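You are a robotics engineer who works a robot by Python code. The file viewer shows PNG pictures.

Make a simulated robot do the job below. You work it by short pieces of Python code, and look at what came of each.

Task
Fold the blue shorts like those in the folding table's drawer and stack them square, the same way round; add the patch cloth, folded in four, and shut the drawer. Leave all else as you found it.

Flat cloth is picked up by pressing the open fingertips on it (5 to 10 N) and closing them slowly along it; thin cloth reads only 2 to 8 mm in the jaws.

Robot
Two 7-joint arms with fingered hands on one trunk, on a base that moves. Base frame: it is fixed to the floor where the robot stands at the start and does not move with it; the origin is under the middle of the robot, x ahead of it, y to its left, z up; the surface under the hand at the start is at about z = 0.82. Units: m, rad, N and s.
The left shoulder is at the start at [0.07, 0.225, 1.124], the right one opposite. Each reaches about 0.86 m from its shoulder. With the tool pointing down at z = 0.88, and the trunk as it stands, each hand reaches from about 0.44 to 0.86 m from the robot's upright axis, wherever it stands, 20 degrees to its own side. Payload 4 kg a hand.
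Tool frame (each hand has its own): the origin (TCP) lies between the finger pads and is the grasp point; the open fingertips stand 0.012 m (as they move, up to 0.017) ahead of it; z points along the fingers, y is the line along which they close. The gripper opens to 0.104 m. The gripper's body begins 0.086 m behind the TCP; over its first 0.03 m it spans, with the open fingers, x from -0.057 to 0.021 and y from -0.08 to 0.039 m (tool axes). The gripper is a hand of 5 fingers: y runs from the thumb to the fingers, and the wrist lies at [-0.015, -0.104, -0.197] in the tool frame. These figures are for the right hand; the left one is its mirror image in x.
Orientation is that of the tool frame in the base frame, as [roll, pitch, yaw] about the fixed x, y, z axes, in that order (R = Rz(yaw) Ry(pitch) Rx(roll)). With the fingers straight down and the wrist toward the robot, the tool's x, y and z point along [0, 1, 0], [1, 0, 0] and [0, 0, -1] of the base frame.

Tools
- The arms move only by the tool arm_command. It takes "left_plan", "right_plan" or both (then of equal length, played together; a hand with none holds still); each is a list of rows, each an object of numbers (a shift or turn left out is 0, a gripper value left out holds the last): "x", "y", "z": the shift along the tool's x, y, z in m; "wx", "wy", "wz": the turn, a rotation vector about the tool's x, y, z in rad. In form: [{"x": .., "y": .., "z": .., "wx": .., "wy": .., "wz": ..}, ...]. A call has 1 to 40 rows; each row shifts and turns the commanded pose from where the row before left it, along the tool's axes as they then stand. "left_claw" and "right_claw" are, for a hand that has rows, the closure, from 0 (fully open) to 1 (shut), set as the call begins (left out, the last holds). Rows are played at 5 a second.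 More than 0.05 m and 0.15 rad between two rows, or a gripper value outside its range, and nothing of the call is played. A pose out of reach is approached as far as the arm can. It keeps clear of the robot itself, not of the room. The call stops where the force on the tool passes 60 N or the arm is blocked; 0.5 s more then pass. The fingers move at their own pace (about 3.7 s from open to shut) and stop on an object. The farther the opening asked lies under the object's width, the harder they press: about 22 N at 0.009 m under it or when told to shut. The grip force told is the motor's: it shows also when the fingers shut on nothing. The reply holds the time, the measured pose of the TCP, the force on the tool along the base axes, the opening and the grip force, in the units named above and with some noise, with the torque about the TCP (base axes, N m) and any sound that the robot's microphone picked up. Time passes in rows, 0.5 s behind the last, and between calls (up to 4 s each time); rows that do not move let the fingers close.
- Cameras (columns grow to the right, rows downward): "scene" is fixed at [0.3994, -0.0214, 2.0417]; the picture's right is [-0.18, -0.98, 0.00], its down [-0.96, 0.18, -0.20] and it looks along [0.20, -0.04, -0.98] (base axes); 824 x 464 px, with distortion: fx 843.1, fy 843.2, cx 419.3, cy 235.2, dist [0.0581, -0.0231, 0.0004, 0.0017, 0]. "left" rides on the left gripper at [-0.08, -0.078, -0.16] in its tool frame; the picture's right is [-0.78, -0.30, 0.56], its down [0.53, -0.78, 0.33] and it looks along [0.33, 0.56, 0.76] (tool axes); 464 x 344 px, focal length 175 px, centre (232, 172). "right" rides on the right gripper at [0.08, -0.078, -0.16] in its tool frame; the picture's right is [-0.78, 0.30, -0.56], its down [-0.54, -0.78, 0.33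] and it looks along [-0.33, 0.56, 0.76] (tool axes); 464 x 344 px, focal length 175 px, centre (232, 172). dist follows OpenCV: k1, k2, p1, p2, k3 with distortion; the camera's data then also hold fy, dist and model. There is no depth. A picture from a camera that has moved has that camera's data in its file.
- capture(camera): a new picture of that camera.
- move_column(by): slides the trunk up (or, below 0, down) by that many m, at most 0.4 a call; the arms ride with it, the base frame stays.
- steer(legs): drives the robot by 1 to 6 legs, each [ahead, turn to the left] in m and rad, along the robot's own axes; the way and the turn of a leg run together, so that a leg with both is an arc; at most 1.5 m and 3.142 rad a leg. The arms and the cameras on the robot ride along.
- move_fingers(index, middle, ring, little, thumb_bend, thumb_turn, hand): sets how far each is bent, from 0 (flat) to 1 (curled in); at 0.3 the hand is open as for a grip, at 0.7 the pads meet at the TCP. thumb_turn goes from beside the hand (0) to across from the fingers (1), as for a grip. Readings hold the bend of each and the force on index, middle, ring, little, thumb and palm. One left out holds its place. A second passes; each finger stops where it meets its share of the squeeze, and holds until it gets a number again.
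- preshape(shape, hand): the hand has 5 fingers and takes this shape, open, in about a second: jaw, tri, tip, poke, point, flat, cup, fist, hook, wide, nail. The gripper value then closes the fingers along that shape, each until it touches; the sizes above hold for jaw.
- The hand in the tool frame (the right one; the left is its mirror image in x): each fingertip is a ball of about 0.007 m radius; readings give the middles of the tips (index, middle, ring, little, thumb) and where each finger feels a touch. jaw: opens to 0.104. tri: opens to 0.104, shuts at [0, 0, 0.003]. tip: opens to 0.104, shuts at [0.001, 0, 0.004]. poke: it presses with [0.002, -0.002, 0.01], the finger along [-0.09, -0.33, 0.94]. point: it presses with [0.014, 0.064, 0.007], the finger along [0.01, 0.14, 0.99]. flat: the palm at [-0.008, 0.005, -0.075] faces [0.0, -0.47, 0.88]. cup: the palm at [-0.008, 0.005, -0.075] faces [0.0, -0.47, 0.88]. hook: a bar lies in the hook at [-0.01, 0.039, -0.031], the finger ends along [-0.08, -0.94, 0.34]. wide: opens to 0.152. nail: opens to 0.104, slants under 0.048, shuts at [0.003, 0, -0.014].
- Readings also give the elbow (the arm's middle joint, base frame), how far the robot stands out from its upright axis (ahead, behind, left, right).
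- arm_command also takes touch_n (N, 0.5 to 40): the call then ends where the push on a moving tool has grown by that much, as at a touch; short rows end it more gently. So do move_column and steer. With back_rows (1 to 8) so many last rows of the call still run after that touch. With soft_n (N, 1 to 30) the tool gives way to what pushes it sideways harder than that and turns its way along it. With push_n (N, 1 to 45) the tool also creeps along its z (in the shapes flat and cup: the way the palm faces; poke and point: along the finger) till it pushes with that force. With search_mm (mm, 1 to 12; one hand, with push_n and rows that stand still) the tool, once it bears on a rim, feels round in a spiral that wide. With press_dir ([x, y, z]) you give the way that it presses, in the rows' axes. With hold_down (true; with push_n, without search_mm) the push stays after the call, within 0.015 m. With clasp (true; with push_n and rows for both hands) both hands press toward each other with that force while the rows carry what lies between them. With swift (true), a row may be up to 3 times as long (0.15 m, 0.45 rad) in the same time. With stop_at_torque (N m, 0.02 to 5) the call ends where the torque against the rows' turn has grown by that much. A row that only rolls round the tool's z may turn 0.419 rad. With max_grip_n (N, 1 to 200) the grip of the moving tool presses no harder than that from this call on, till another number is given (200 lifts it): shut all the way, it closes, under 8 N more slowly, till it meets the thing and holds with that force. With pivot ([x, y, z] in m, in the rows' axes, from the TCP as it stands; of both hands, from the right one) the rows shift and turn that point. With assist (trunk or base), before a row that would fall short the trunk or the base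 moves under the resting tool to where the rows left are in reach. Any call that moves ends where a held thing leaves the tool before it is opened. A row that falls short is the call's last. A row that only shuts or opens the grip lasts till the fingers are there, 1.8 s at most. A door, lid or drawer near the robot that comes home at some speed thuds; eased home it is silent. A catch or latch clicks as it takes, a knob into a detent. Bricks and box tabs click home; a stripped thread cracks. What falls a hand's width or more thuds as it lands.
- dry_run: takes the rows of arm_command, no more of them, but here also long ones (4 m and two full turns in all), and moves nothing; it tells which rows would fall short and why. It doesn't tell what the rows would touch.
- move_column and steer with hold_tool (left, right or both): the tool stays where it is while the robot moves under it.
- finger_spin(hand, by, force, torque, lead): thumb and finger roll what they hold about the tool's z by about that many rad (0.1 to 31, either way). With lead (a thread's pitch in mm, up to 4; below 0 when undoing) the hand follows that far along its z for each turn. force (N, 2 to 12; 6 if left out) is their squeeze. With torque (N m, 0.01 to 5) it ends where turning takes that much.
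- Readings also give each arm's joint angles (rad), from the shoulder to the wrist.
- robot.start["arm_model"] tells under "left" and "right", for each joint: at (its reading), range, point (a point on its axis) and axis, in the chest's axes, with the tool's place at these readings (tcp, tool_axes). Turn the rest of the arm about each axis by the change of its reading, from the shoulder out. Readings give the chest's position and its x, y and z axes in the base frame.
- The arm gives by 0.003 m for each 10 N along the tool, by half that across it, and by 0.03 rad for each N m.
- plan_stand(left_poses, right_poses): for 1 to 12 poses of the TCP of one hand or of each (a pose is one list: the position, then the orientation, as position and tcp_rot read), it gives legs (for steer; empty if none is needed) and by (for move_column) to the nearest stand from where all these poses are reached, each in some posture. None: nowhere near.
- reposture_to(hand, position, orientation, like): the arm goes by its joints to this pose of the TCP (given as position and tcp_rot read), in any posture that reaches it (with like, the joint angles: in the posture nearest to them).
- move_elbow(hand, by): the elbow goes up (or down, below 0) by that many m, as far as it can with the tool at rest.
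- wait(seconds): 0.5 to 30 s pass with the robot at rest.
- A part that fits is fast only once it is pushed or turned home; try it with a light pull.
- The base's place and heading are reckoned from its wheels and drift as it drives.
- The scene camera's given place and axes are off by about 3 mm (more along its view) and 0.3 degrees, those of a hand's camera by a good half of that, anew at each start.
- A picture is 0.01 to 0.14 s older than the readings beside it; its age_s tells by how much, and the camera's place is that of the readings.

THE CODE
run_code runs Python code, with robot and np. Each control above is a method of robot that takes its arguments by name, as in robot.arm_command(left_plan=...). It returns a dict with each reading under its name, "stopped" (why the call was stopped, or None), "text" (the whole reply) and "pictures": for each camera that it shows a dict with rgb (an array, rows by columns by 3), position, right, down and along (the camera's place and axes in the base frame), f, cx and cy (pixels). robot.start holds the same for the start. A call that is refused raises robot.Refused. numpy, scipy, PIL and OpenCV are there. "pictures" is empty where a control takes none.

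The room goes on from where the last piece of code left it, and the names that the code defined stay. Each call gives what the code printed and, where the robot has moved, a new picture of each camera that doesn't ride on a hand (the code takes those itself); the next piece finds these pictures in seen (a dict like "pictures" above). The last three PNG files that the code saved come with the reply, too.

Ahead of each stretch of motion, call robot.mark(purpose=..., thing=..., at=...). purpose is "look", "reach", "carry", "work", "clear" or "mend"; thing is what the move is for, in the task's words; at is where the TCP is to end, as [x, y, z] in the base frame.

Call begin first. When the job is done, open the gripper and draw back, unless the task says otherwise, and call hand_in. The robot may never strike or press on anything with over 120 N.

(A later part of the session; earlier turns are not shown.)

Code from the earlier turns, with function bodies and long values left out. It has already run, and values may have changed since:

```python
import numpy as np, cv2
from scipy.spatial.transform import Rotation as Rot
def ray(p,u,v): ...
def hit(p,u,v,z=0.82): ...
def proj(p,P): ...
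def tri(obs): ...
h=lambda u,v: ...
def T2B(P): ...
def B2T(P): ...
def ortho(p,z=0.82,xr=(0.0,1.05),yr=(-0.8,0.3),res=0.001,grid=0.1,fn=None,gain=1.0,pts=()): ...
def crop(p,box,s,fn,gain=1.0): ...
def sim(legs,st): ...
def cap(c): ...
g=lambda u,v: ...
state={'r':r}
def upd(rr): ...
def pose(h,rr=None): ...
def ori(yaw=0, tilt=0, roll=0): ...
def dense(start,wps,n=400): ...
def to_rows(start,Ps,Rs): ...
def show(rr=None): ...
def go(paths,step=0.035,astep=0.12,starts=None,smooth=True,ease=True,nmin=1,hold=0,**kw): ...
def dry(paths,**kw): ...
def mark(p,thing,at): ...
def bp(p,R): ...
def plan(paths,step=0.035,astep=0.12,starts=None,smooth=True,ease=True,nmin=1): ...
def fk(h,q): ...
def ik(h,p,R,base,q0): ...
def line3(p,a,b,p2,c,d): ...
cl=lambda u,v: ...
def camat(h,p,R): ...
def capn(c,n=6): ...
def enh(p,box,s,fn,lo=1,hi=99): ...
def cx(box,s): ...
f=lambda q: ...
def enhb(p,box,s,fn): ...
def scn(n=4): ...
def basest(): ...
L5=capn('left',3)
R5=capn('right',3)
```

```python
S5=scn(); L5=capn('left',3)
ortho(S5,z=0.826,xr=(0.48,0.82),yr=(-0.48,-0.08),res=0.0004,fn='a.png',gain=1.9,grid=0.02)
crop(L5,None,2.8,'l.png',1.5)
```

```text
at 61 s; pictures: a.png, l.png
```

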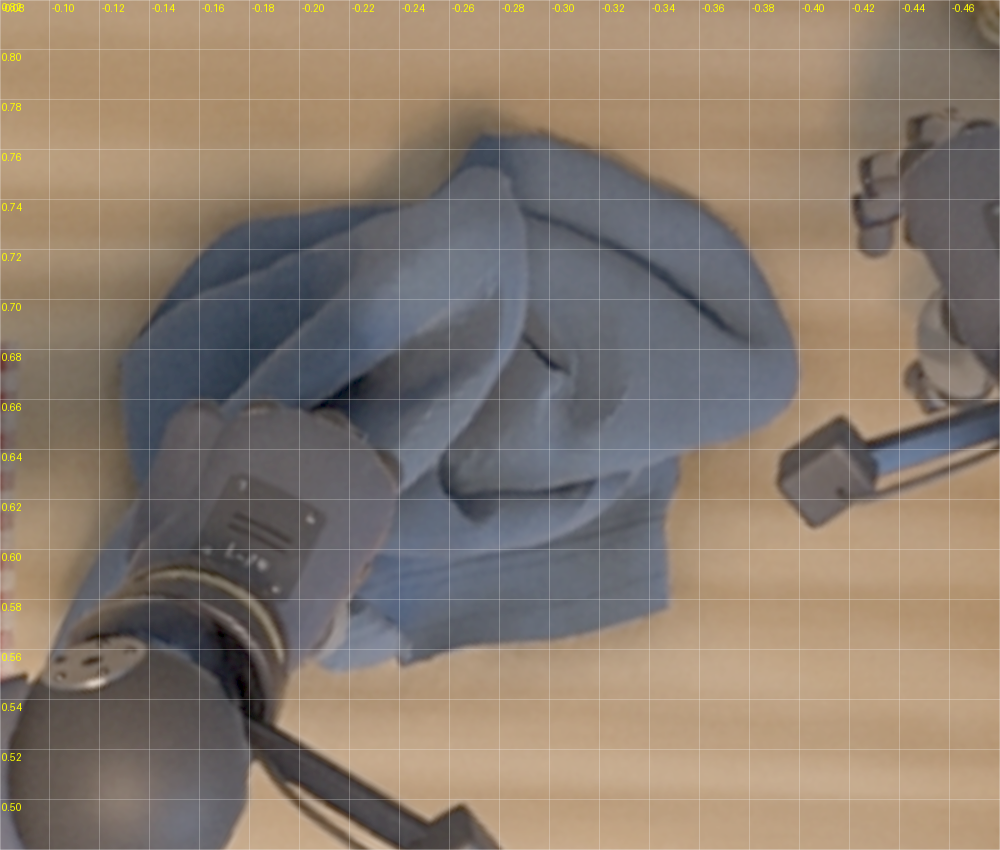

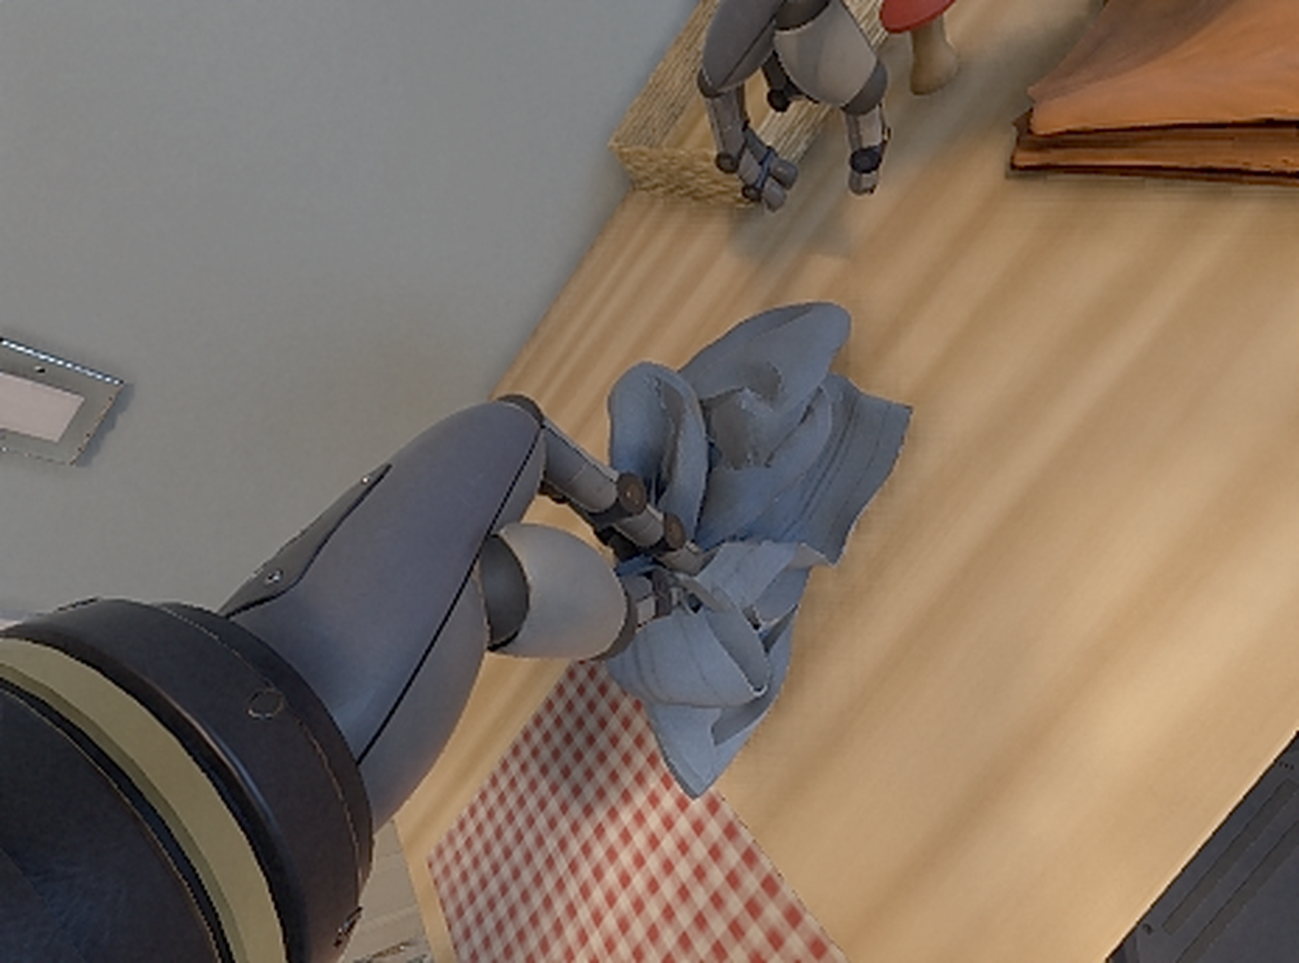

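```python
mark('reach',"the blue shorts' other waistband corner",[0.589,-0.334,0.838])
O=ori(25,2)
go({'right':[([0.61,-0.36,0.895],ori(20,2)),([0.589,-0.334,0.862],O),([0.589,-0.334,0.842],O)]},step=0.022,right_claw=0.70)
upd(robot.arm_command(right_plan=[dict(x=0)]*5,push_n=7)); show()
R5=capn('right',2); crop(R5,(130,100,310,280),5,'r0.png',1.5)
upd(robot.arm_command(right_plan=[dict(x=0)]*7,push_n=7,right_claw=1.0)); show()
print(state['r']['right_fingertips'])
R5=capn('right',2); crop(R5,(130,100,310,280),5,'r.png',1.5)
L5=capn('left',2); crop(L5,(200,60,400,260),5,'l.png',1.5)
```

```text
t 62.9 stopped: None
left [ 0.5605 -0.1945  0.9796] y [ 0.9  -0.43  0.  ] z [ 0. -0. -1.] F [ 0.2 -0.7 -2.2] w 0.0 grip 21.9 ff [0.0, 0.1, 0.1, 0.0, 0.0, 0.0] q [ 1.54  0.59 -1.37  1.97  1.1  -1.36  0.96] elb [0.4  0.16 1.12]
right [ 0.5886 -0.3336  0.8425] y [0.91 0.42 0.03] z [ 0.03  0.01 -1.  ] F [ 2.6 -0.9  0.2] w 0.0316 grip 0.1 ff [0.1, 0.0, 0.0, 0.0, 0.1, 0.1] q [ 0.94  0.69 -1.07  1.93 -2.4   1.24 -2.48] elb [ 0.33 -0.65  0.98]
base [ 0.043 -0.235] -0.0 chest z 1.1243
right joints allow a turn about the tool's z of : [1.571, -0.349]
t 64.4 stopped: None
left [ 0.5602 -0.1944  0.9797] y [ 0.9  -0.43  0.  ] z [ 0. -0. -1.] F [ 0.1 -0.6 -2.3] w 0.0 grip 22.6 ff [0.1, 0.1, 0.0, 0.0, 0.0, 0.0] q [ 1.54  0.59 -1.37  1.97  1.1  -1.36  0.96] elb [0.4  0.16 1.12]
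right [ 0.5895 -0.3337  0.8347] y [0.91 0.42 0.04] z [ 0.03  0.02 -1.  ] F [0.7 1.  2.2] w 0.0324 grip 0.0 ff [0.0, 0.0, 0.1, 0.0, 0.1, 0.1] q [ 0.93  0.69 -1.07  1.92 -2.42  1.22 -2.48] elb [ 0.33 -0.65  0.97]
base [ 0.043 -0.235] -0.0 chest z 1.1242
left_mean force : [0.32, -0.56, -2.28]
right_mean force : [1.27, 0.53, 2.22]
right joints allow a turn about the tool's z of : [1.571, -0.349]
t 68.1 stopped: None
left [ 0.5597 -0.1941  0.9801] y [ 0.9  -0.43  0.  ] z [ 0. -0. -1.] F [ 0.5 -2.1 -2.3] w 0.0 grip 22.3 ff [0.0, 0.0, 0.0, 0.0, 0.0, 0.0] q [ 1.54  0.59 -1.37  1.97  1.1  -1.36  0.96] elb [0.4  0.16 1.12]
right [ 0.5892 -0.3323  0.8336] y [0.91 0.42 0.04] z [ 0.04  0.02 -1.  ] F [1.2 1.1 6.8] w 0.0 grip 21.6 ff [0.0, 0.1, 0.0, 0.0, 0.0, 0.0] q [ 0.93  0.69 -1.08  1.92 -2.42  1.22 -2.48] elb [ 0.33 -0.65  0.97]
base [ 0.043 -0.235] -0.0 chest z 1.1242
left_mean force : [0.6, -1.3, -2.28]
right_mean force : [1.39, 1.11, 6.43]
right joints allow a turn about the tool's z of : [1.571, -0.349]
[[0.0052, 0.0045, 0.005], [-0.0081, 0.0074, 0.0033], [-0.0254, -0.0048, -0.0645], [-0.0371, -0.0068, -0.0699], [-0.003, -0.0038, 0.0022]]
at 69 s; pictures: scene, r0.png, r.png, l.png
```

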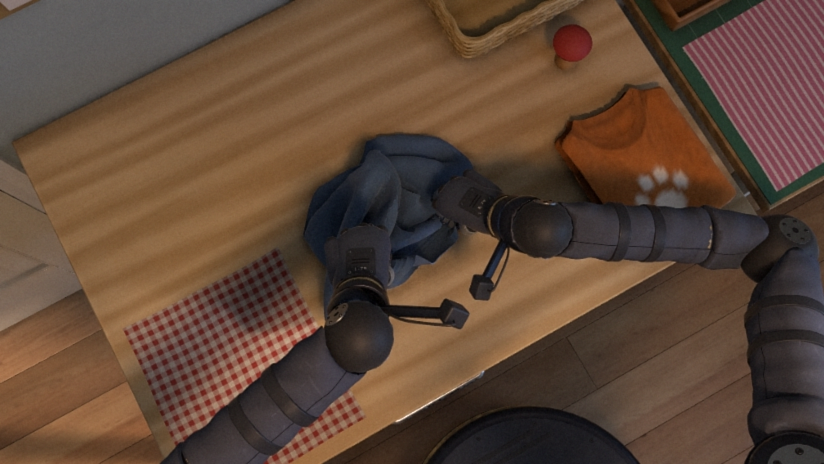

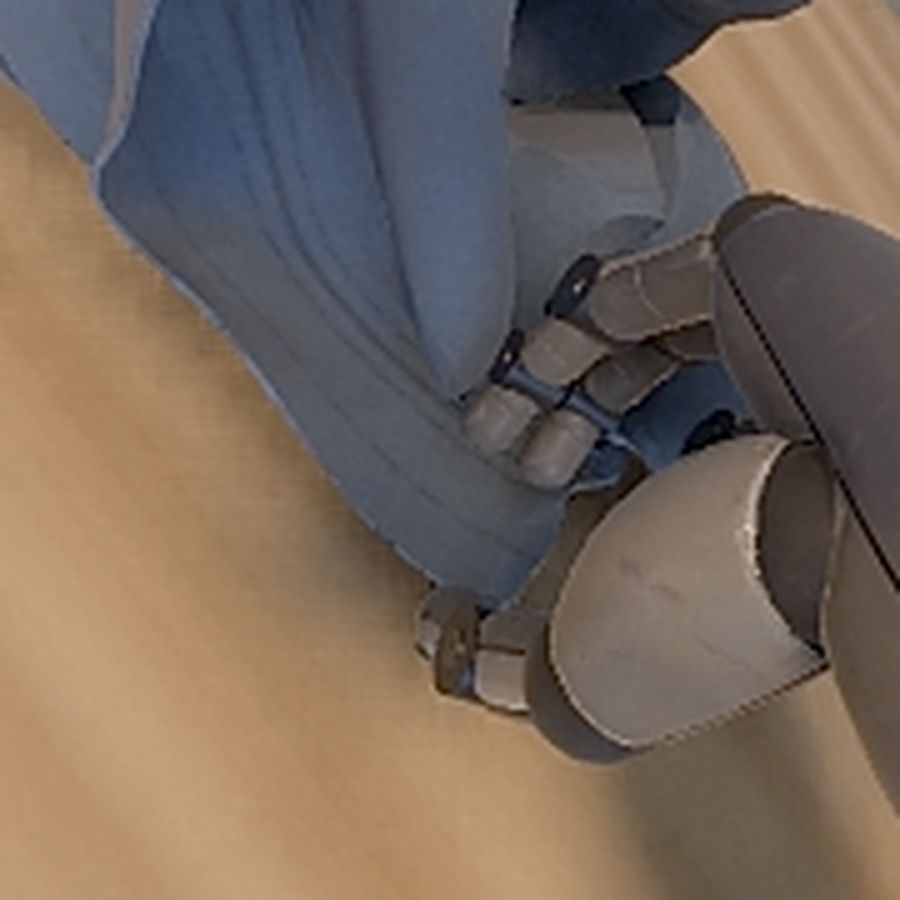

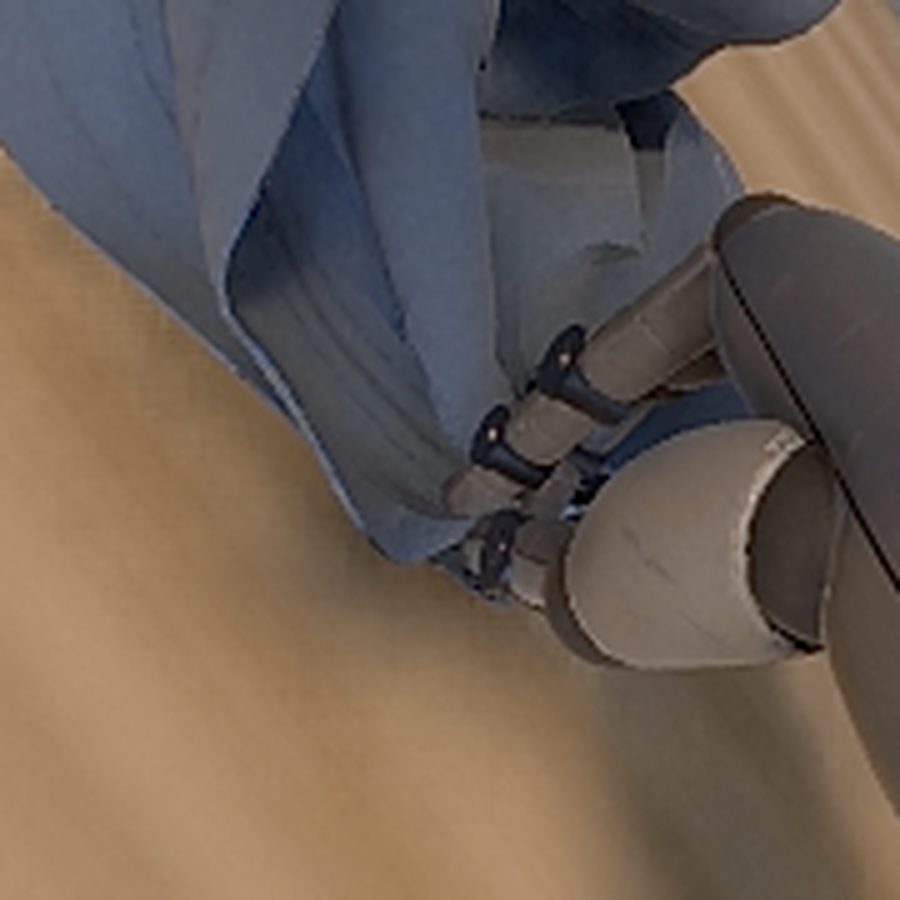

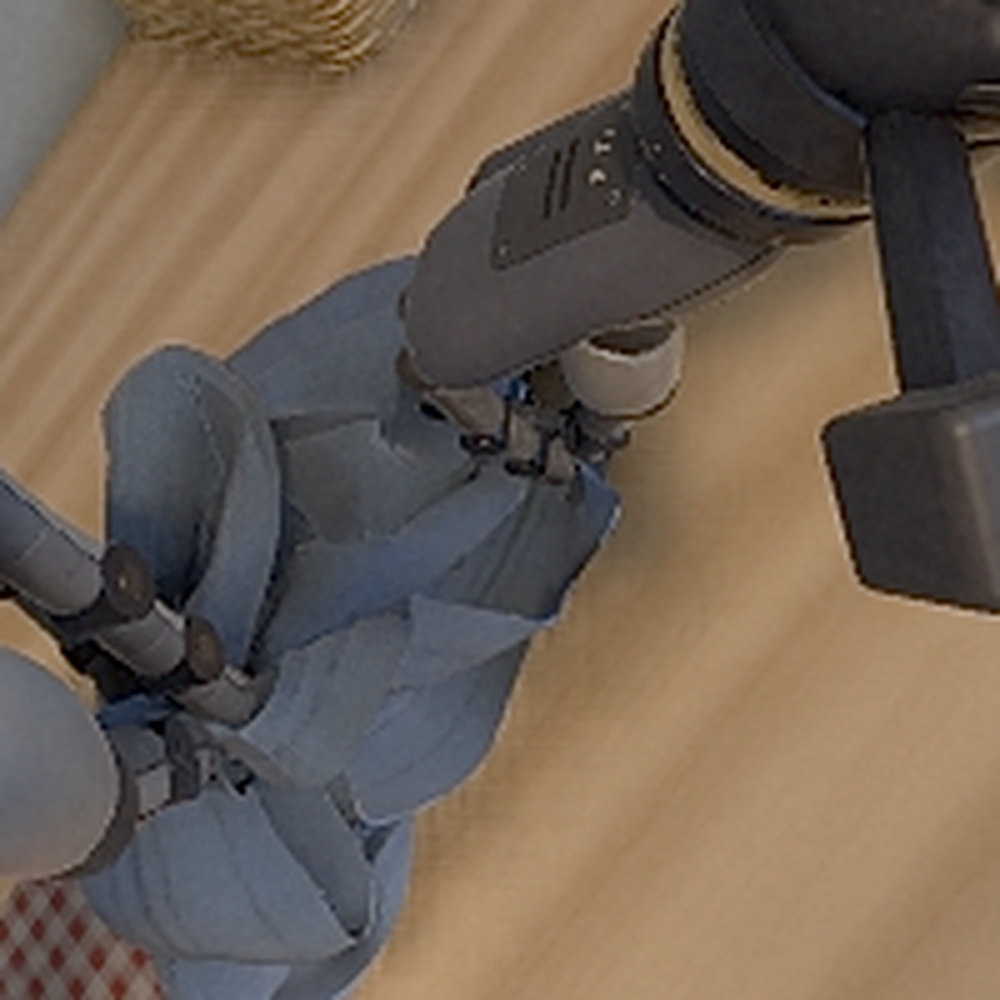

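```python
mark('work',"the blue shorts",[0.62,-0.38,1.35])
P={'left':[([0.565,-0.19,0.99],ori(-26)),([0.59,-0.15,1.04],ori(-32,6)),([0.61,-0.125,1.12],ori(-36,12))],
   'right':[([0.59,-0.335,0.89],ori(24,2)),([0.60,-0.36,1.0],ori(20,6)),([0.61,-0.38,1.12],ori(16,12))]}
dry(P,step=0.025)
go(P,step=0.025)
L5,R5=capn('left',2),capn('right',2)
crop(L5,None,2.5,'l.png',1.5); crop(R5,None,2.5,'r.png',1.5)
```

```text
rows 13
every row is in reach
left fingertips at the last pose, as now bent (base frame): [[0.62, 0.064, 1.116], [0.635, 0.079, 1.12], [0.61, 0.104, 1.183], [0.612, 0.116, 1.187], [0.617, 0.079, 1.117]]
right fingertips at the last pose, as now bent (base frame): [[0.701, -0.159, 1.113], [0.712, -0.168, 1.115], [0.701, -0.197, 1.18], [0.706, -0.208, 1.184], [0.7, -0.171, 1.112]]
t 71.8 stopped: None
left [ 0.6104 -0.1275  1.1201] y [ 0.79 -0.58  0.2 ] z [ 0.16 -0.12 -0.98] F [ 1.1 -5.3 -3.4] w 0.0 grip 21.9 ff [0.0, 0.0, 0.0, 0.1, 0.0, 0.0] q [ 1.66  0.76 -1.16  1.81  1.4  -1.24  0.45] elb [0.36 0.21 1.16]
right [ 0.6114 -0.3786  1.1159] y [0.94 0.28 0.2 ] z [ 0.19  0.06 -0.98] F [ 1.1  7.3 -2.4] w 0.0 grip 21.6 ff [0.0, 0.0, 0.0, 0.0, 0.0, 0.0] q [ 1.43  0.69 -0.83  1.9  -2.09  1.61 -2.45] elb [ 0.37 -0.66  1.1 ]
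base [ 0.043 -0.235] -0.0 chest z 1.1244
left joints allow a turn about the tool's z of : [2.269, -3.142]
right joints allow a turn about the tool's z of : [5.76, -0.349]
at 72 s; pictures: scene, l.png, r.png
```

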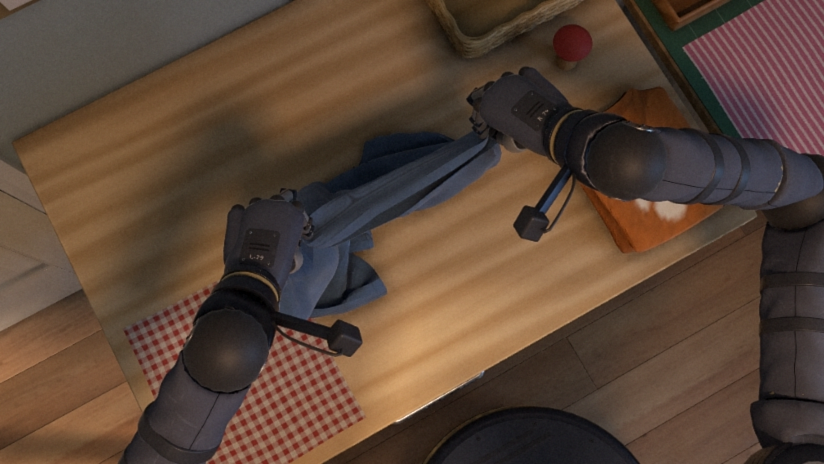

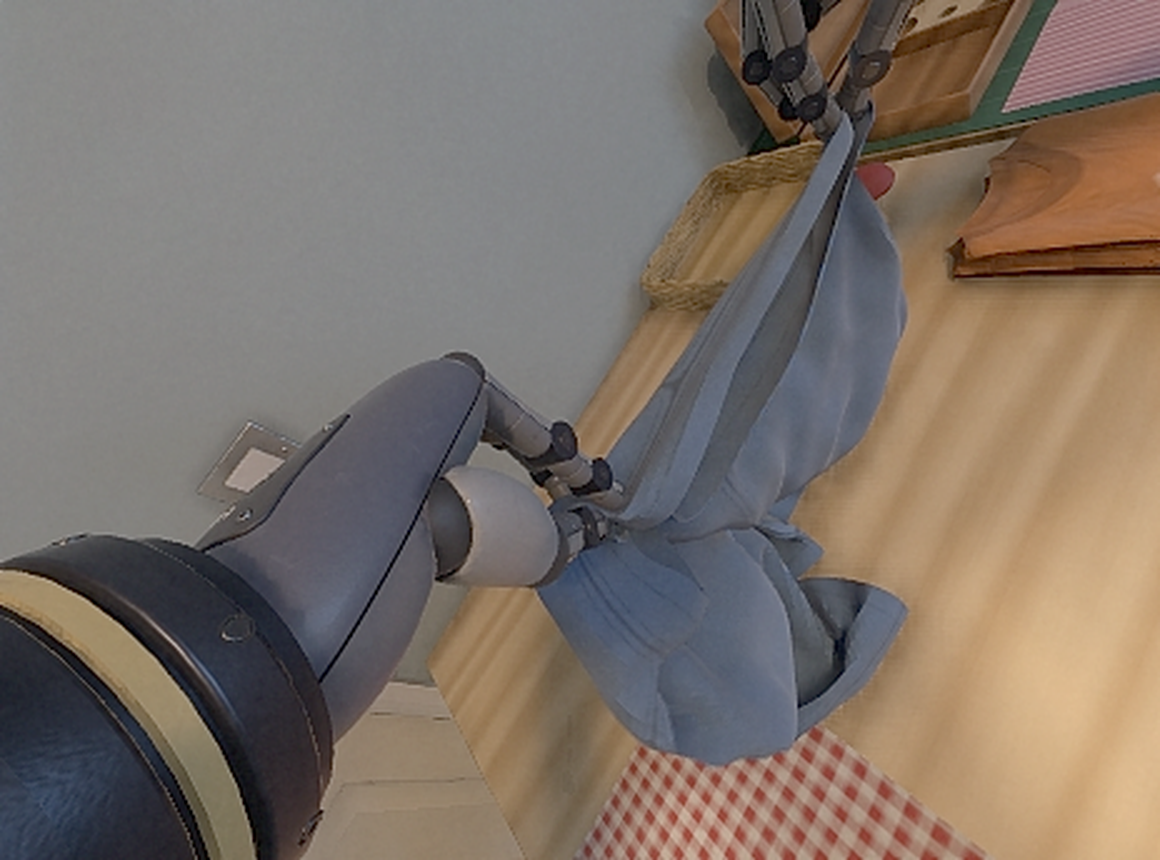

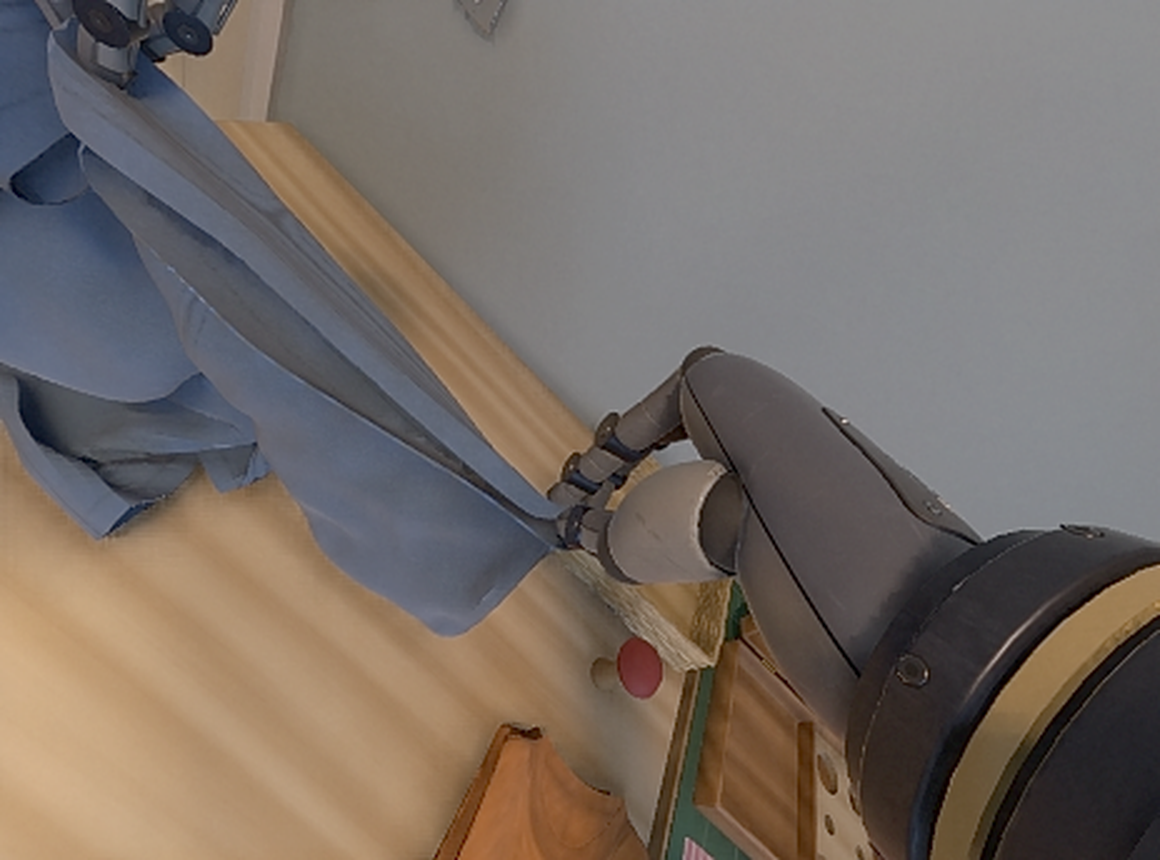

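```python
upd(robot.move_column(by=0.24)); show()
L5,R5=capn('left',2),capn('right',2)
crop(L5,(150,20,400,344),3.6,'l.png',1.5); crop(R5,(0,0,280,300),3.6,'r.png',1.5)
S5=scn(); crop(S5,(150,30,600,400),2.8,'s.png',1.7)
```

```text
t 76.0 stopped: None
left [ 0.6115 -0.1274  1.3589] y [ 0.79 -0.58  0.2 ] z [ 0.16 -0.13 -0.98] F [-0.7 -5.8 -4.5] w 0.0 grip 21.9 ff [0.0, 0.1, 0.1, 0.0, 0.1, 0.0] q [ 1.68  0.76 -1.18  1.8   1.4  -1.23  0.45] elb [0.36 0.21 1.4 ]
right [ 0.6122 -0.3787  1.3555] y [0.94 0.27 0.2 ] z [ 0.19  0.06 -0.98] F [ 0.2  5.1 -1.3] w 0.0 grip 22.0 ff [0.0, 0.0, 0.0, 0.0, 0.0, 0.0] q [ 1.42  0.69 -0.82  1.9  -2.1   1.62 -2.46] elb [ 0.37 -0.65  1.34]
base [ 0.043 -0.235] -0.0 chest z 1.3634
at 77 s; pictures: scene, l.png, r.png, s.png
```

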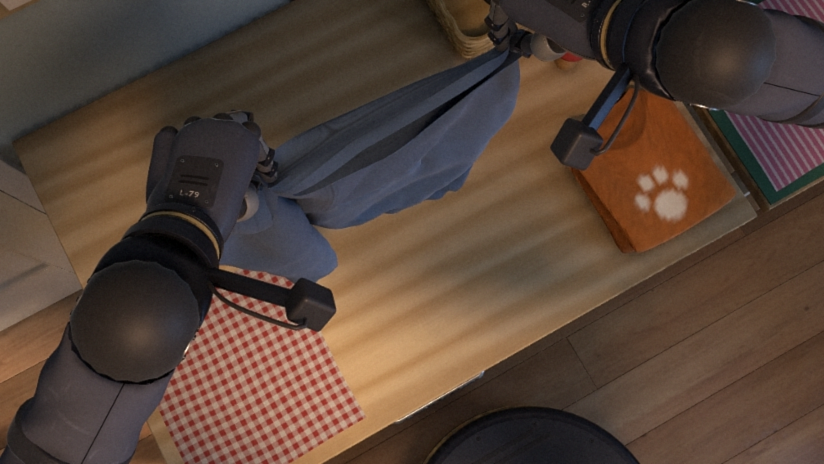

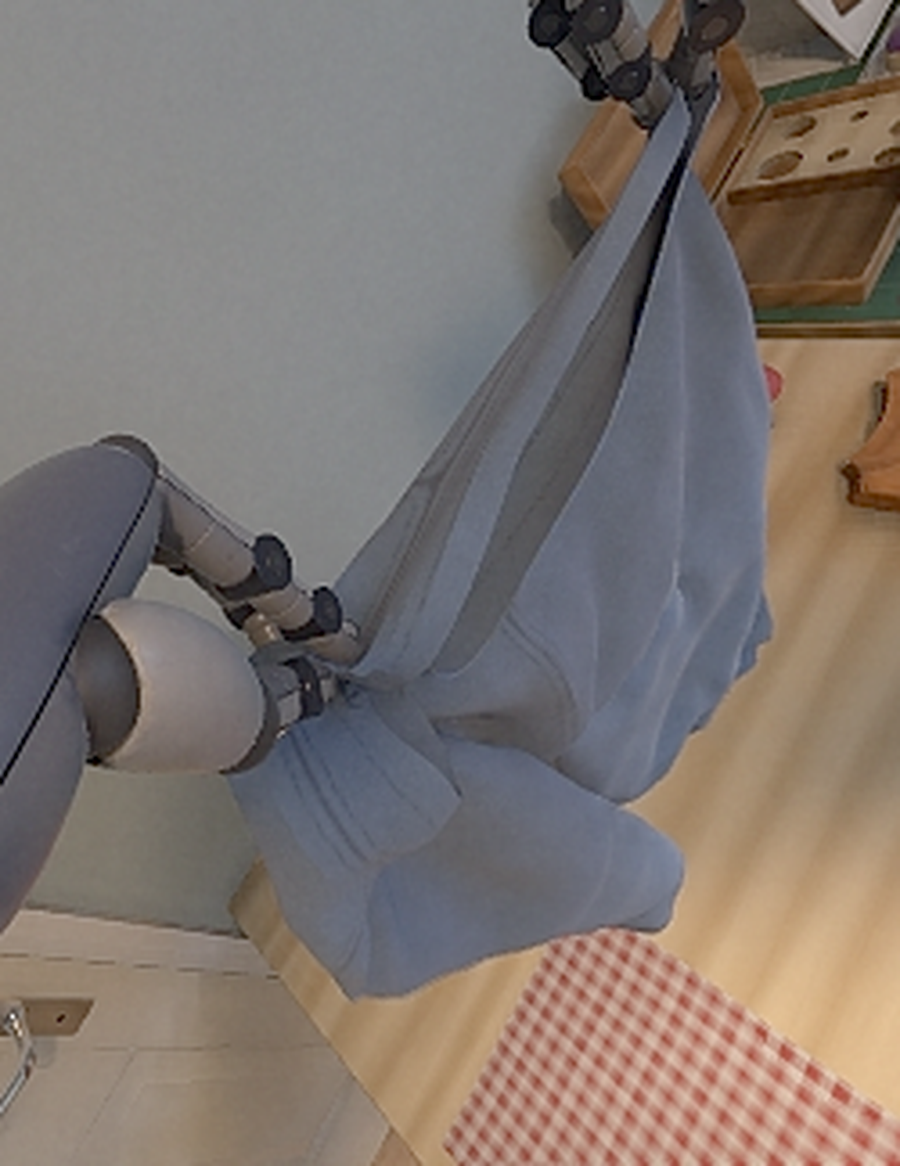

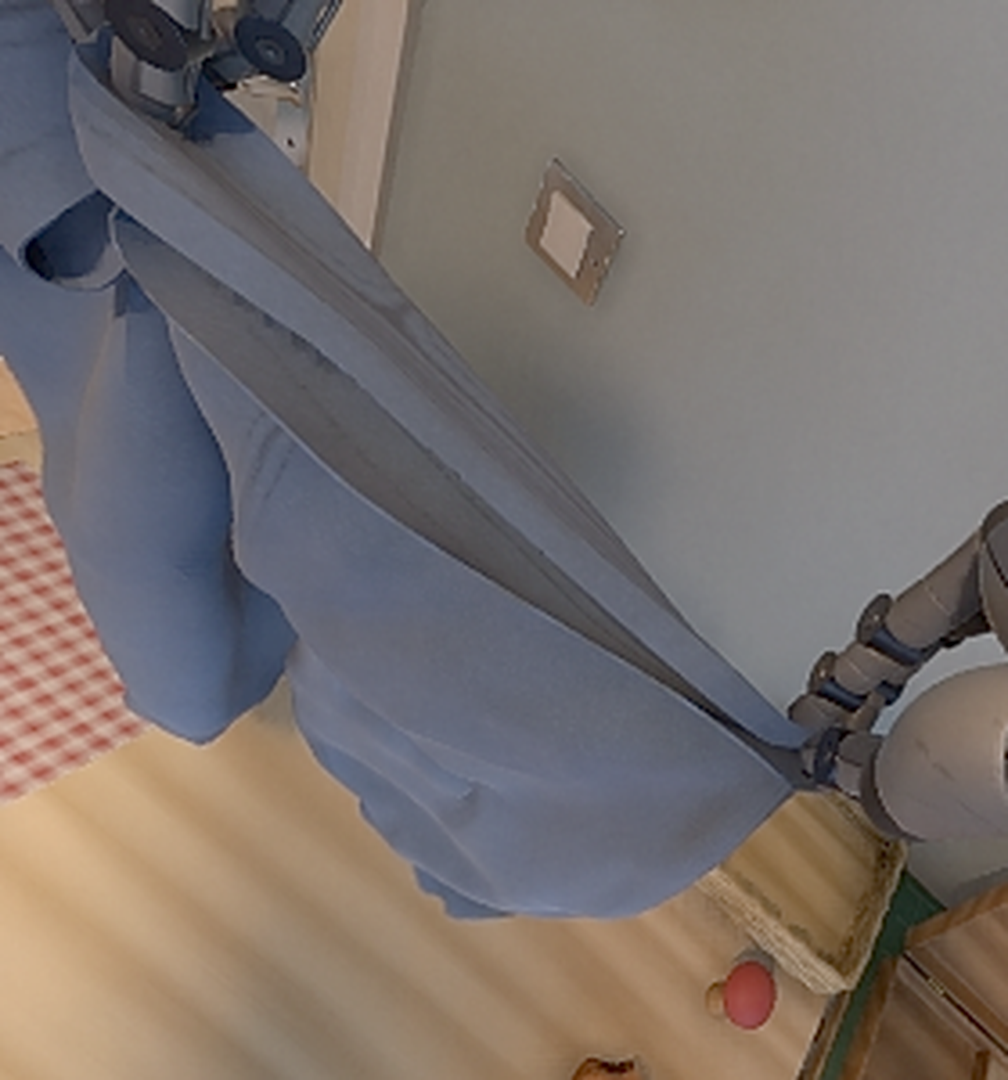

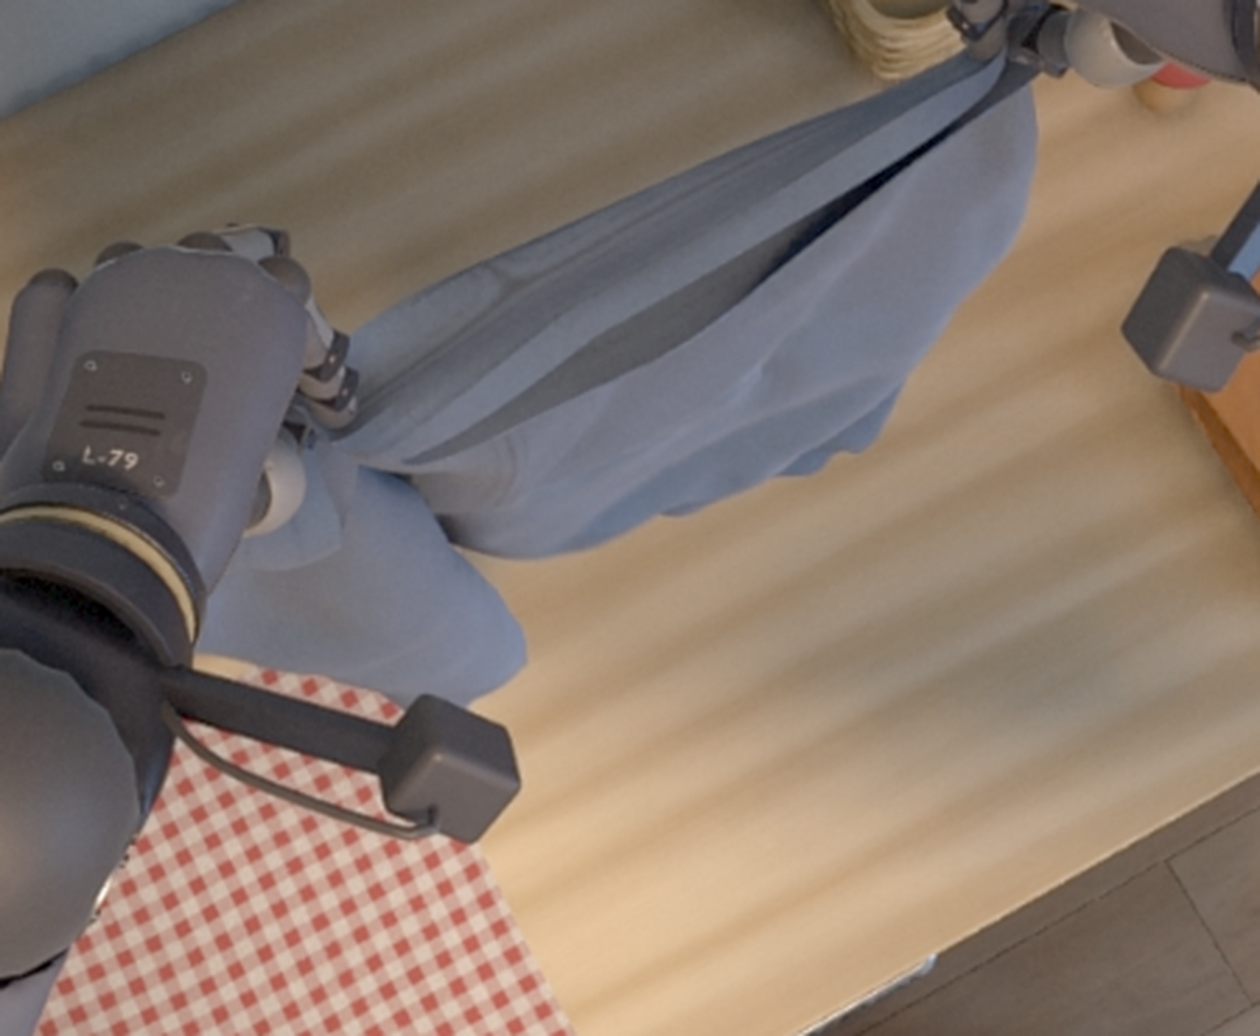

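```python
def pair(c,al,sep,z):
    v=np.array([-np.sin(np.radians(al)),np.cos(np.radians(al))]); c=np.array(c,float)
    return [*(c+v*sep/2),z],[*(c-v*sep/2),z]
l1,r1=pair((0.76,-0.235),4,0.243,1.36); l2,r2=pair((0.91,-0.21),8,0.243,1.355)
def tilt_f(R,a): return Rot.from_euler('y',-a,degrees=True).as_matrix()@R
P={'left':[(l1,tilt_f(ori(-58),20)),(l2,tilt_f(ori(-75),35))],'right':[(r1,ori(12,20)),(r2,ori(10,30))]}
dry(P,step=0.03)
l3,r3=pair((0.80,-0.225),11,0.243,1.24); l4,r4=pair((0.62,-0.27),14,0.243,1.04); l5,r5=pair((0.44,-0.316),14,0.243,0.845)
Q={'left':P['left']+[(l3,tilt_f(ori(-75),30)),(l4,tilt_f(ori(-72),15)),(l5,ori(-70))],'right':P['right']+[(r3,ori(14,22)),(r4,ori(20,10)),(r5,ori(24,0))]}
dry(Q,step=0.04)
```

```text
rows 12
left hand would fall short: row 11, 12 (row 11: the arm is stretched; short by 0.026 m and 0.07 rad; no clear posture reaches the last pose from here; it does with the base 0.1 m ahead and 0.0 to the left; it does with the tool turned by [0.262, -0.436, 0.07] rad about the base axes; with assist the robot looks for a place from which the rows are in reach)
right hand would fall short: row 12 (row 12: joint 7 at its end (1 is at the shoulder); short by 0.006 m and 0.0 rad; the last pose is in reach with the trunk moved by 0.05 m; with assist the robot looks for a place from which the rows are in reach)
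left fingertips at the last pose, as now bent (base frame): [[0.87, 0.194, 1.348], [0.888, 0.195, 1.362], [0.853, 0.204, 1.424], [0.857, 0.21, 1.434], [0.875, 0.205, 1.357]]
right fingertips at the last pose, as now bent (base frame): [[0.987, -0.013, 1.356], [0.996, -0.024, 1.359], [0.964, -0.061, 1.412], [0.966, -0.073, 1.416], [0.984, -0.025, 1.352]]
rows 28
left hand would fall short: row 8, 9 (row 8: the arm is stretched; short by 0.019 m and 0.052 rad; another posture of the arm reaches the last pose; with assist the robot looks for a place from which the rows are in reach)
right hand would fall short: row 9 (row 9: joint 7 at its end (1 is at the shoulder); short by 0.008 m and 0.017 rad; another posture of the arm reaches the last pose; with assist the robot looks for a place from which the rows are in reach)
left fingertips at the last pose, as now bent (base frame): [[0.446, -0.063, 0.841], [0.468, -0.058, 0.842], [0.47, -0.035, 0.91], [0.478, -0.027, 0.915], [0.453, -0.049, 0.843]]
right fingertips at the last pose, as now bent (base frame): [[0.584, -0.256, 0.841], [0.597, -0.264, 0.842], [0.598, -0.285, 0.911], [0.605, -0.295, 0.916], [0.584, -0.269, 0.842]]
at 79 s; pictures: scene
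```

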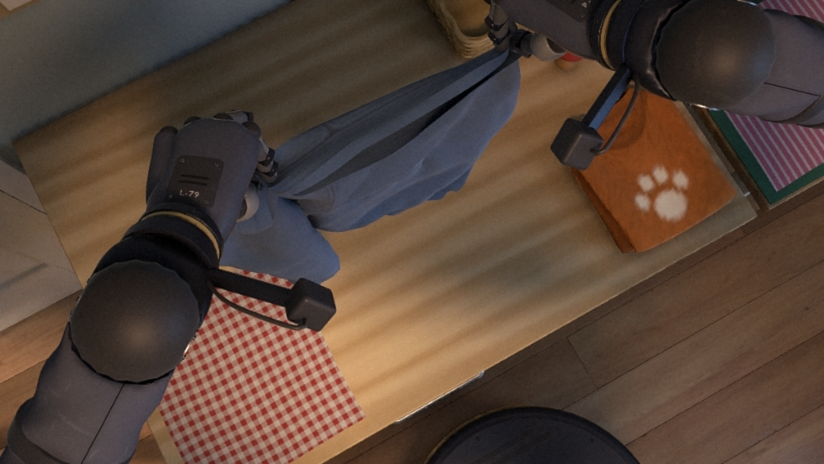

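```python
l1,r1=pair((0.76,-0.235),4,0.243,1.36); l2,r2=pair((0.895,-0.21),9,0.243,1.35)
P={'left':[(l1,tilt_f(ori(-56),22)),(l2,tilt_f(ori(-70),42))],'right':[(r1,ori(9,22)),(r2,ori(2,35))]}
pl=plan(P,step=0.03); t=robot.dry_run(**pl)['text']; print(t)
if 'every row is in reach' in t:
    mark('carry',"the blue shorts",r2)
    go(P,step=0.03,hold=3)
    L5,R5=capn('left',2),capn('right',2)
    crop(L5,None,2.6,'l.png',1.5); crop(R5,None,2.6,'r.png',1.5)
```

```text
every row is in reach
left fingertips at the last pose, as now bent (base frame): [[0.856, 0.188, 1.343], [0.872, 0.19, 1.359], [0.828, 0.198, 1.415], [0.831, 0.204, 1.426], [0.859, 0.2, 1.352]]
right fingertips at the last pose, as now bent (base frame): [[0.976, -0.018, 1.351], [0.983, -0.03, 1.354], [0.942, -0.063, 1.403], [0.942, -0.076, 1.407], [0.971, -0.029, 1.347]]
t 82.0 stopped: None
left [ 0.8765 -0.0896  1.3517] y [ 0.25 -0.94  0.23] z [ 0.67 -0.   -0.74] F [-0.7 -4.  -5. ] w 0.0 grip 22.0 ff [0.0, 0.0, 0.0, 0.0, 0.0, 0.0] q [ 1.63  0.26 -1.03  0.55  1.64 -0.91 -1.35] elb [0.43 0.06 1.39]
right [ 0.9138 -0.3304  1.3517] y [0.82 0.03 0.58] z [ 0.58  0.02 -0.82] F [-1.5  4.1 -0.9] w 0.0 grip 22.2 ff [0.0, 0.1, 0.1, 0.1, 0.0, 0.0] q [ 1.61  0.14 -1.24  0.66 -2.53  0.72 -2.41] elb [ 0.44 -0.48  1.38]
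base [ 0.043 -0.235] -0.0 chest z 1.3642
left_mean force : [0.92, -3.28, -4.1]
right_mean force : [-2.42, 3.64, -1.02]
left joints allow a turn about the tool's z of : [0.0, -0.349]
right joints allow a turn about the tool's z of : [0.524, -0.175]
at 82 s; pictures: scene, l.png, r.png
```

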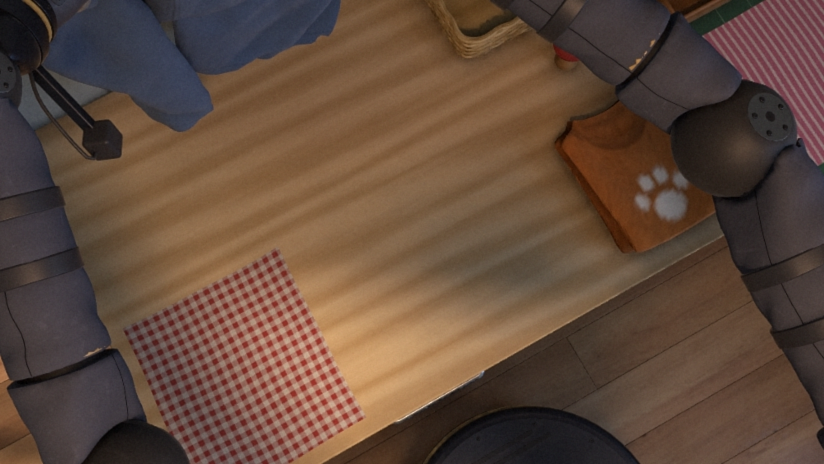

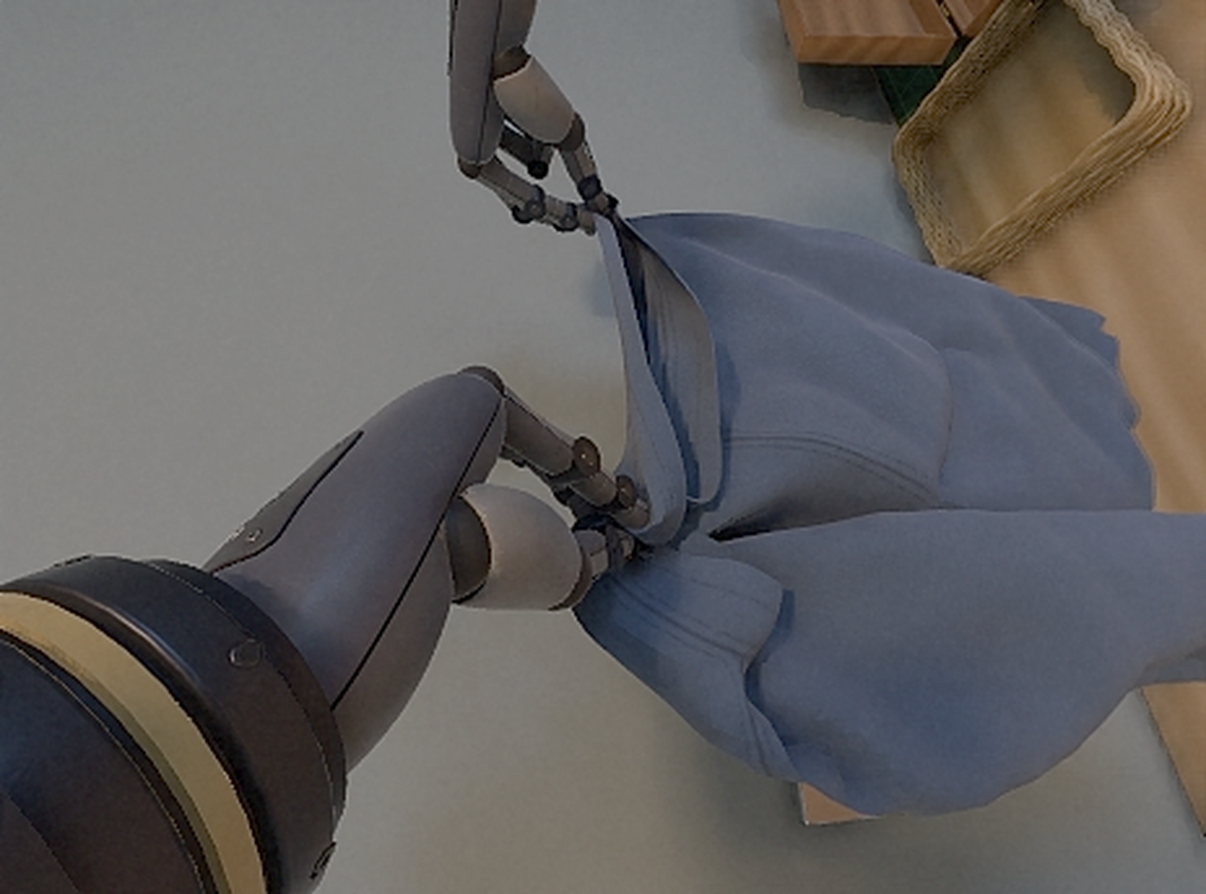

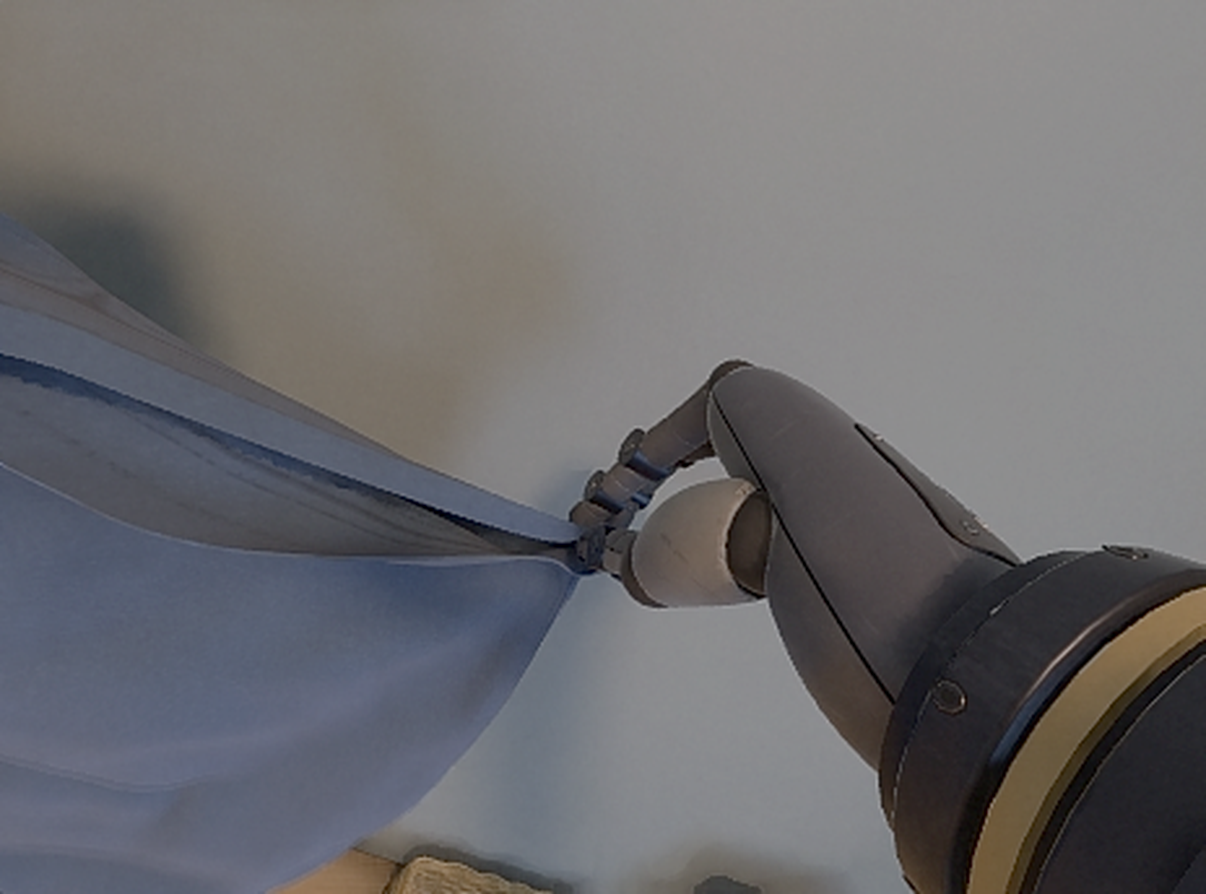

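```python
S5=scn(2)
G=cx((0,0),2.6)
for uv in [(1103,318),(1117,340),(1140,412),(1153,490)]:
    for sv in [(333,35),(314,41),(285,58),(258,67)]:
        X,res=tri([(S5,*sv),(L5,*G(*uv))])
        if res[0]<0.004: print(uv,sv,B2T(X).round(3),res)
crop(S5,(30,0,380,160),3.5,'s.png',1.7)
```

```text
(1103, 318) (333, 35) [ 0.895 -0.303  0.906] [0.0039 0.0039]
(1103, 318) (285, 58) [ 0.827 -0.217  1.07 ] [0.0004 0.0004]
(1103, 318) (258, 67) [ 0.799 -0.181  1.14 ] [0.0008 0.0008]
(1117, 340) (285, 58) [ 0.842 -0.219  1.032] [0.0016 0.0016]
(1117, 340) (258, 67) [ 0.811 -0.181  1.113] [0.0018 0.0018]
(1140, 412) (285, 58) [ 0.92  -0.229  0.863] [0.0017 0.0017]
(1140, 412) (258, 67) [ 0.865 -0.185  0.995] [0.0019 0.0019]
(1153, 490) (333, 35) [ 1.655 -0.517 -0.746] [0.0001 0.0001]
(1153, 490) (314, 41) [ 1.387 -0.384 -0.142] [0.0017 0.0017]
(1153, 490) (285, 58) [ 1.122 -0.256  0.436] [0.0038 0.0038]
(1153, 490) (258, 67) [ 0.992 -0.192  0.73 ] [0.0019 0.0019]
at 86 s; pictures: s.png
```

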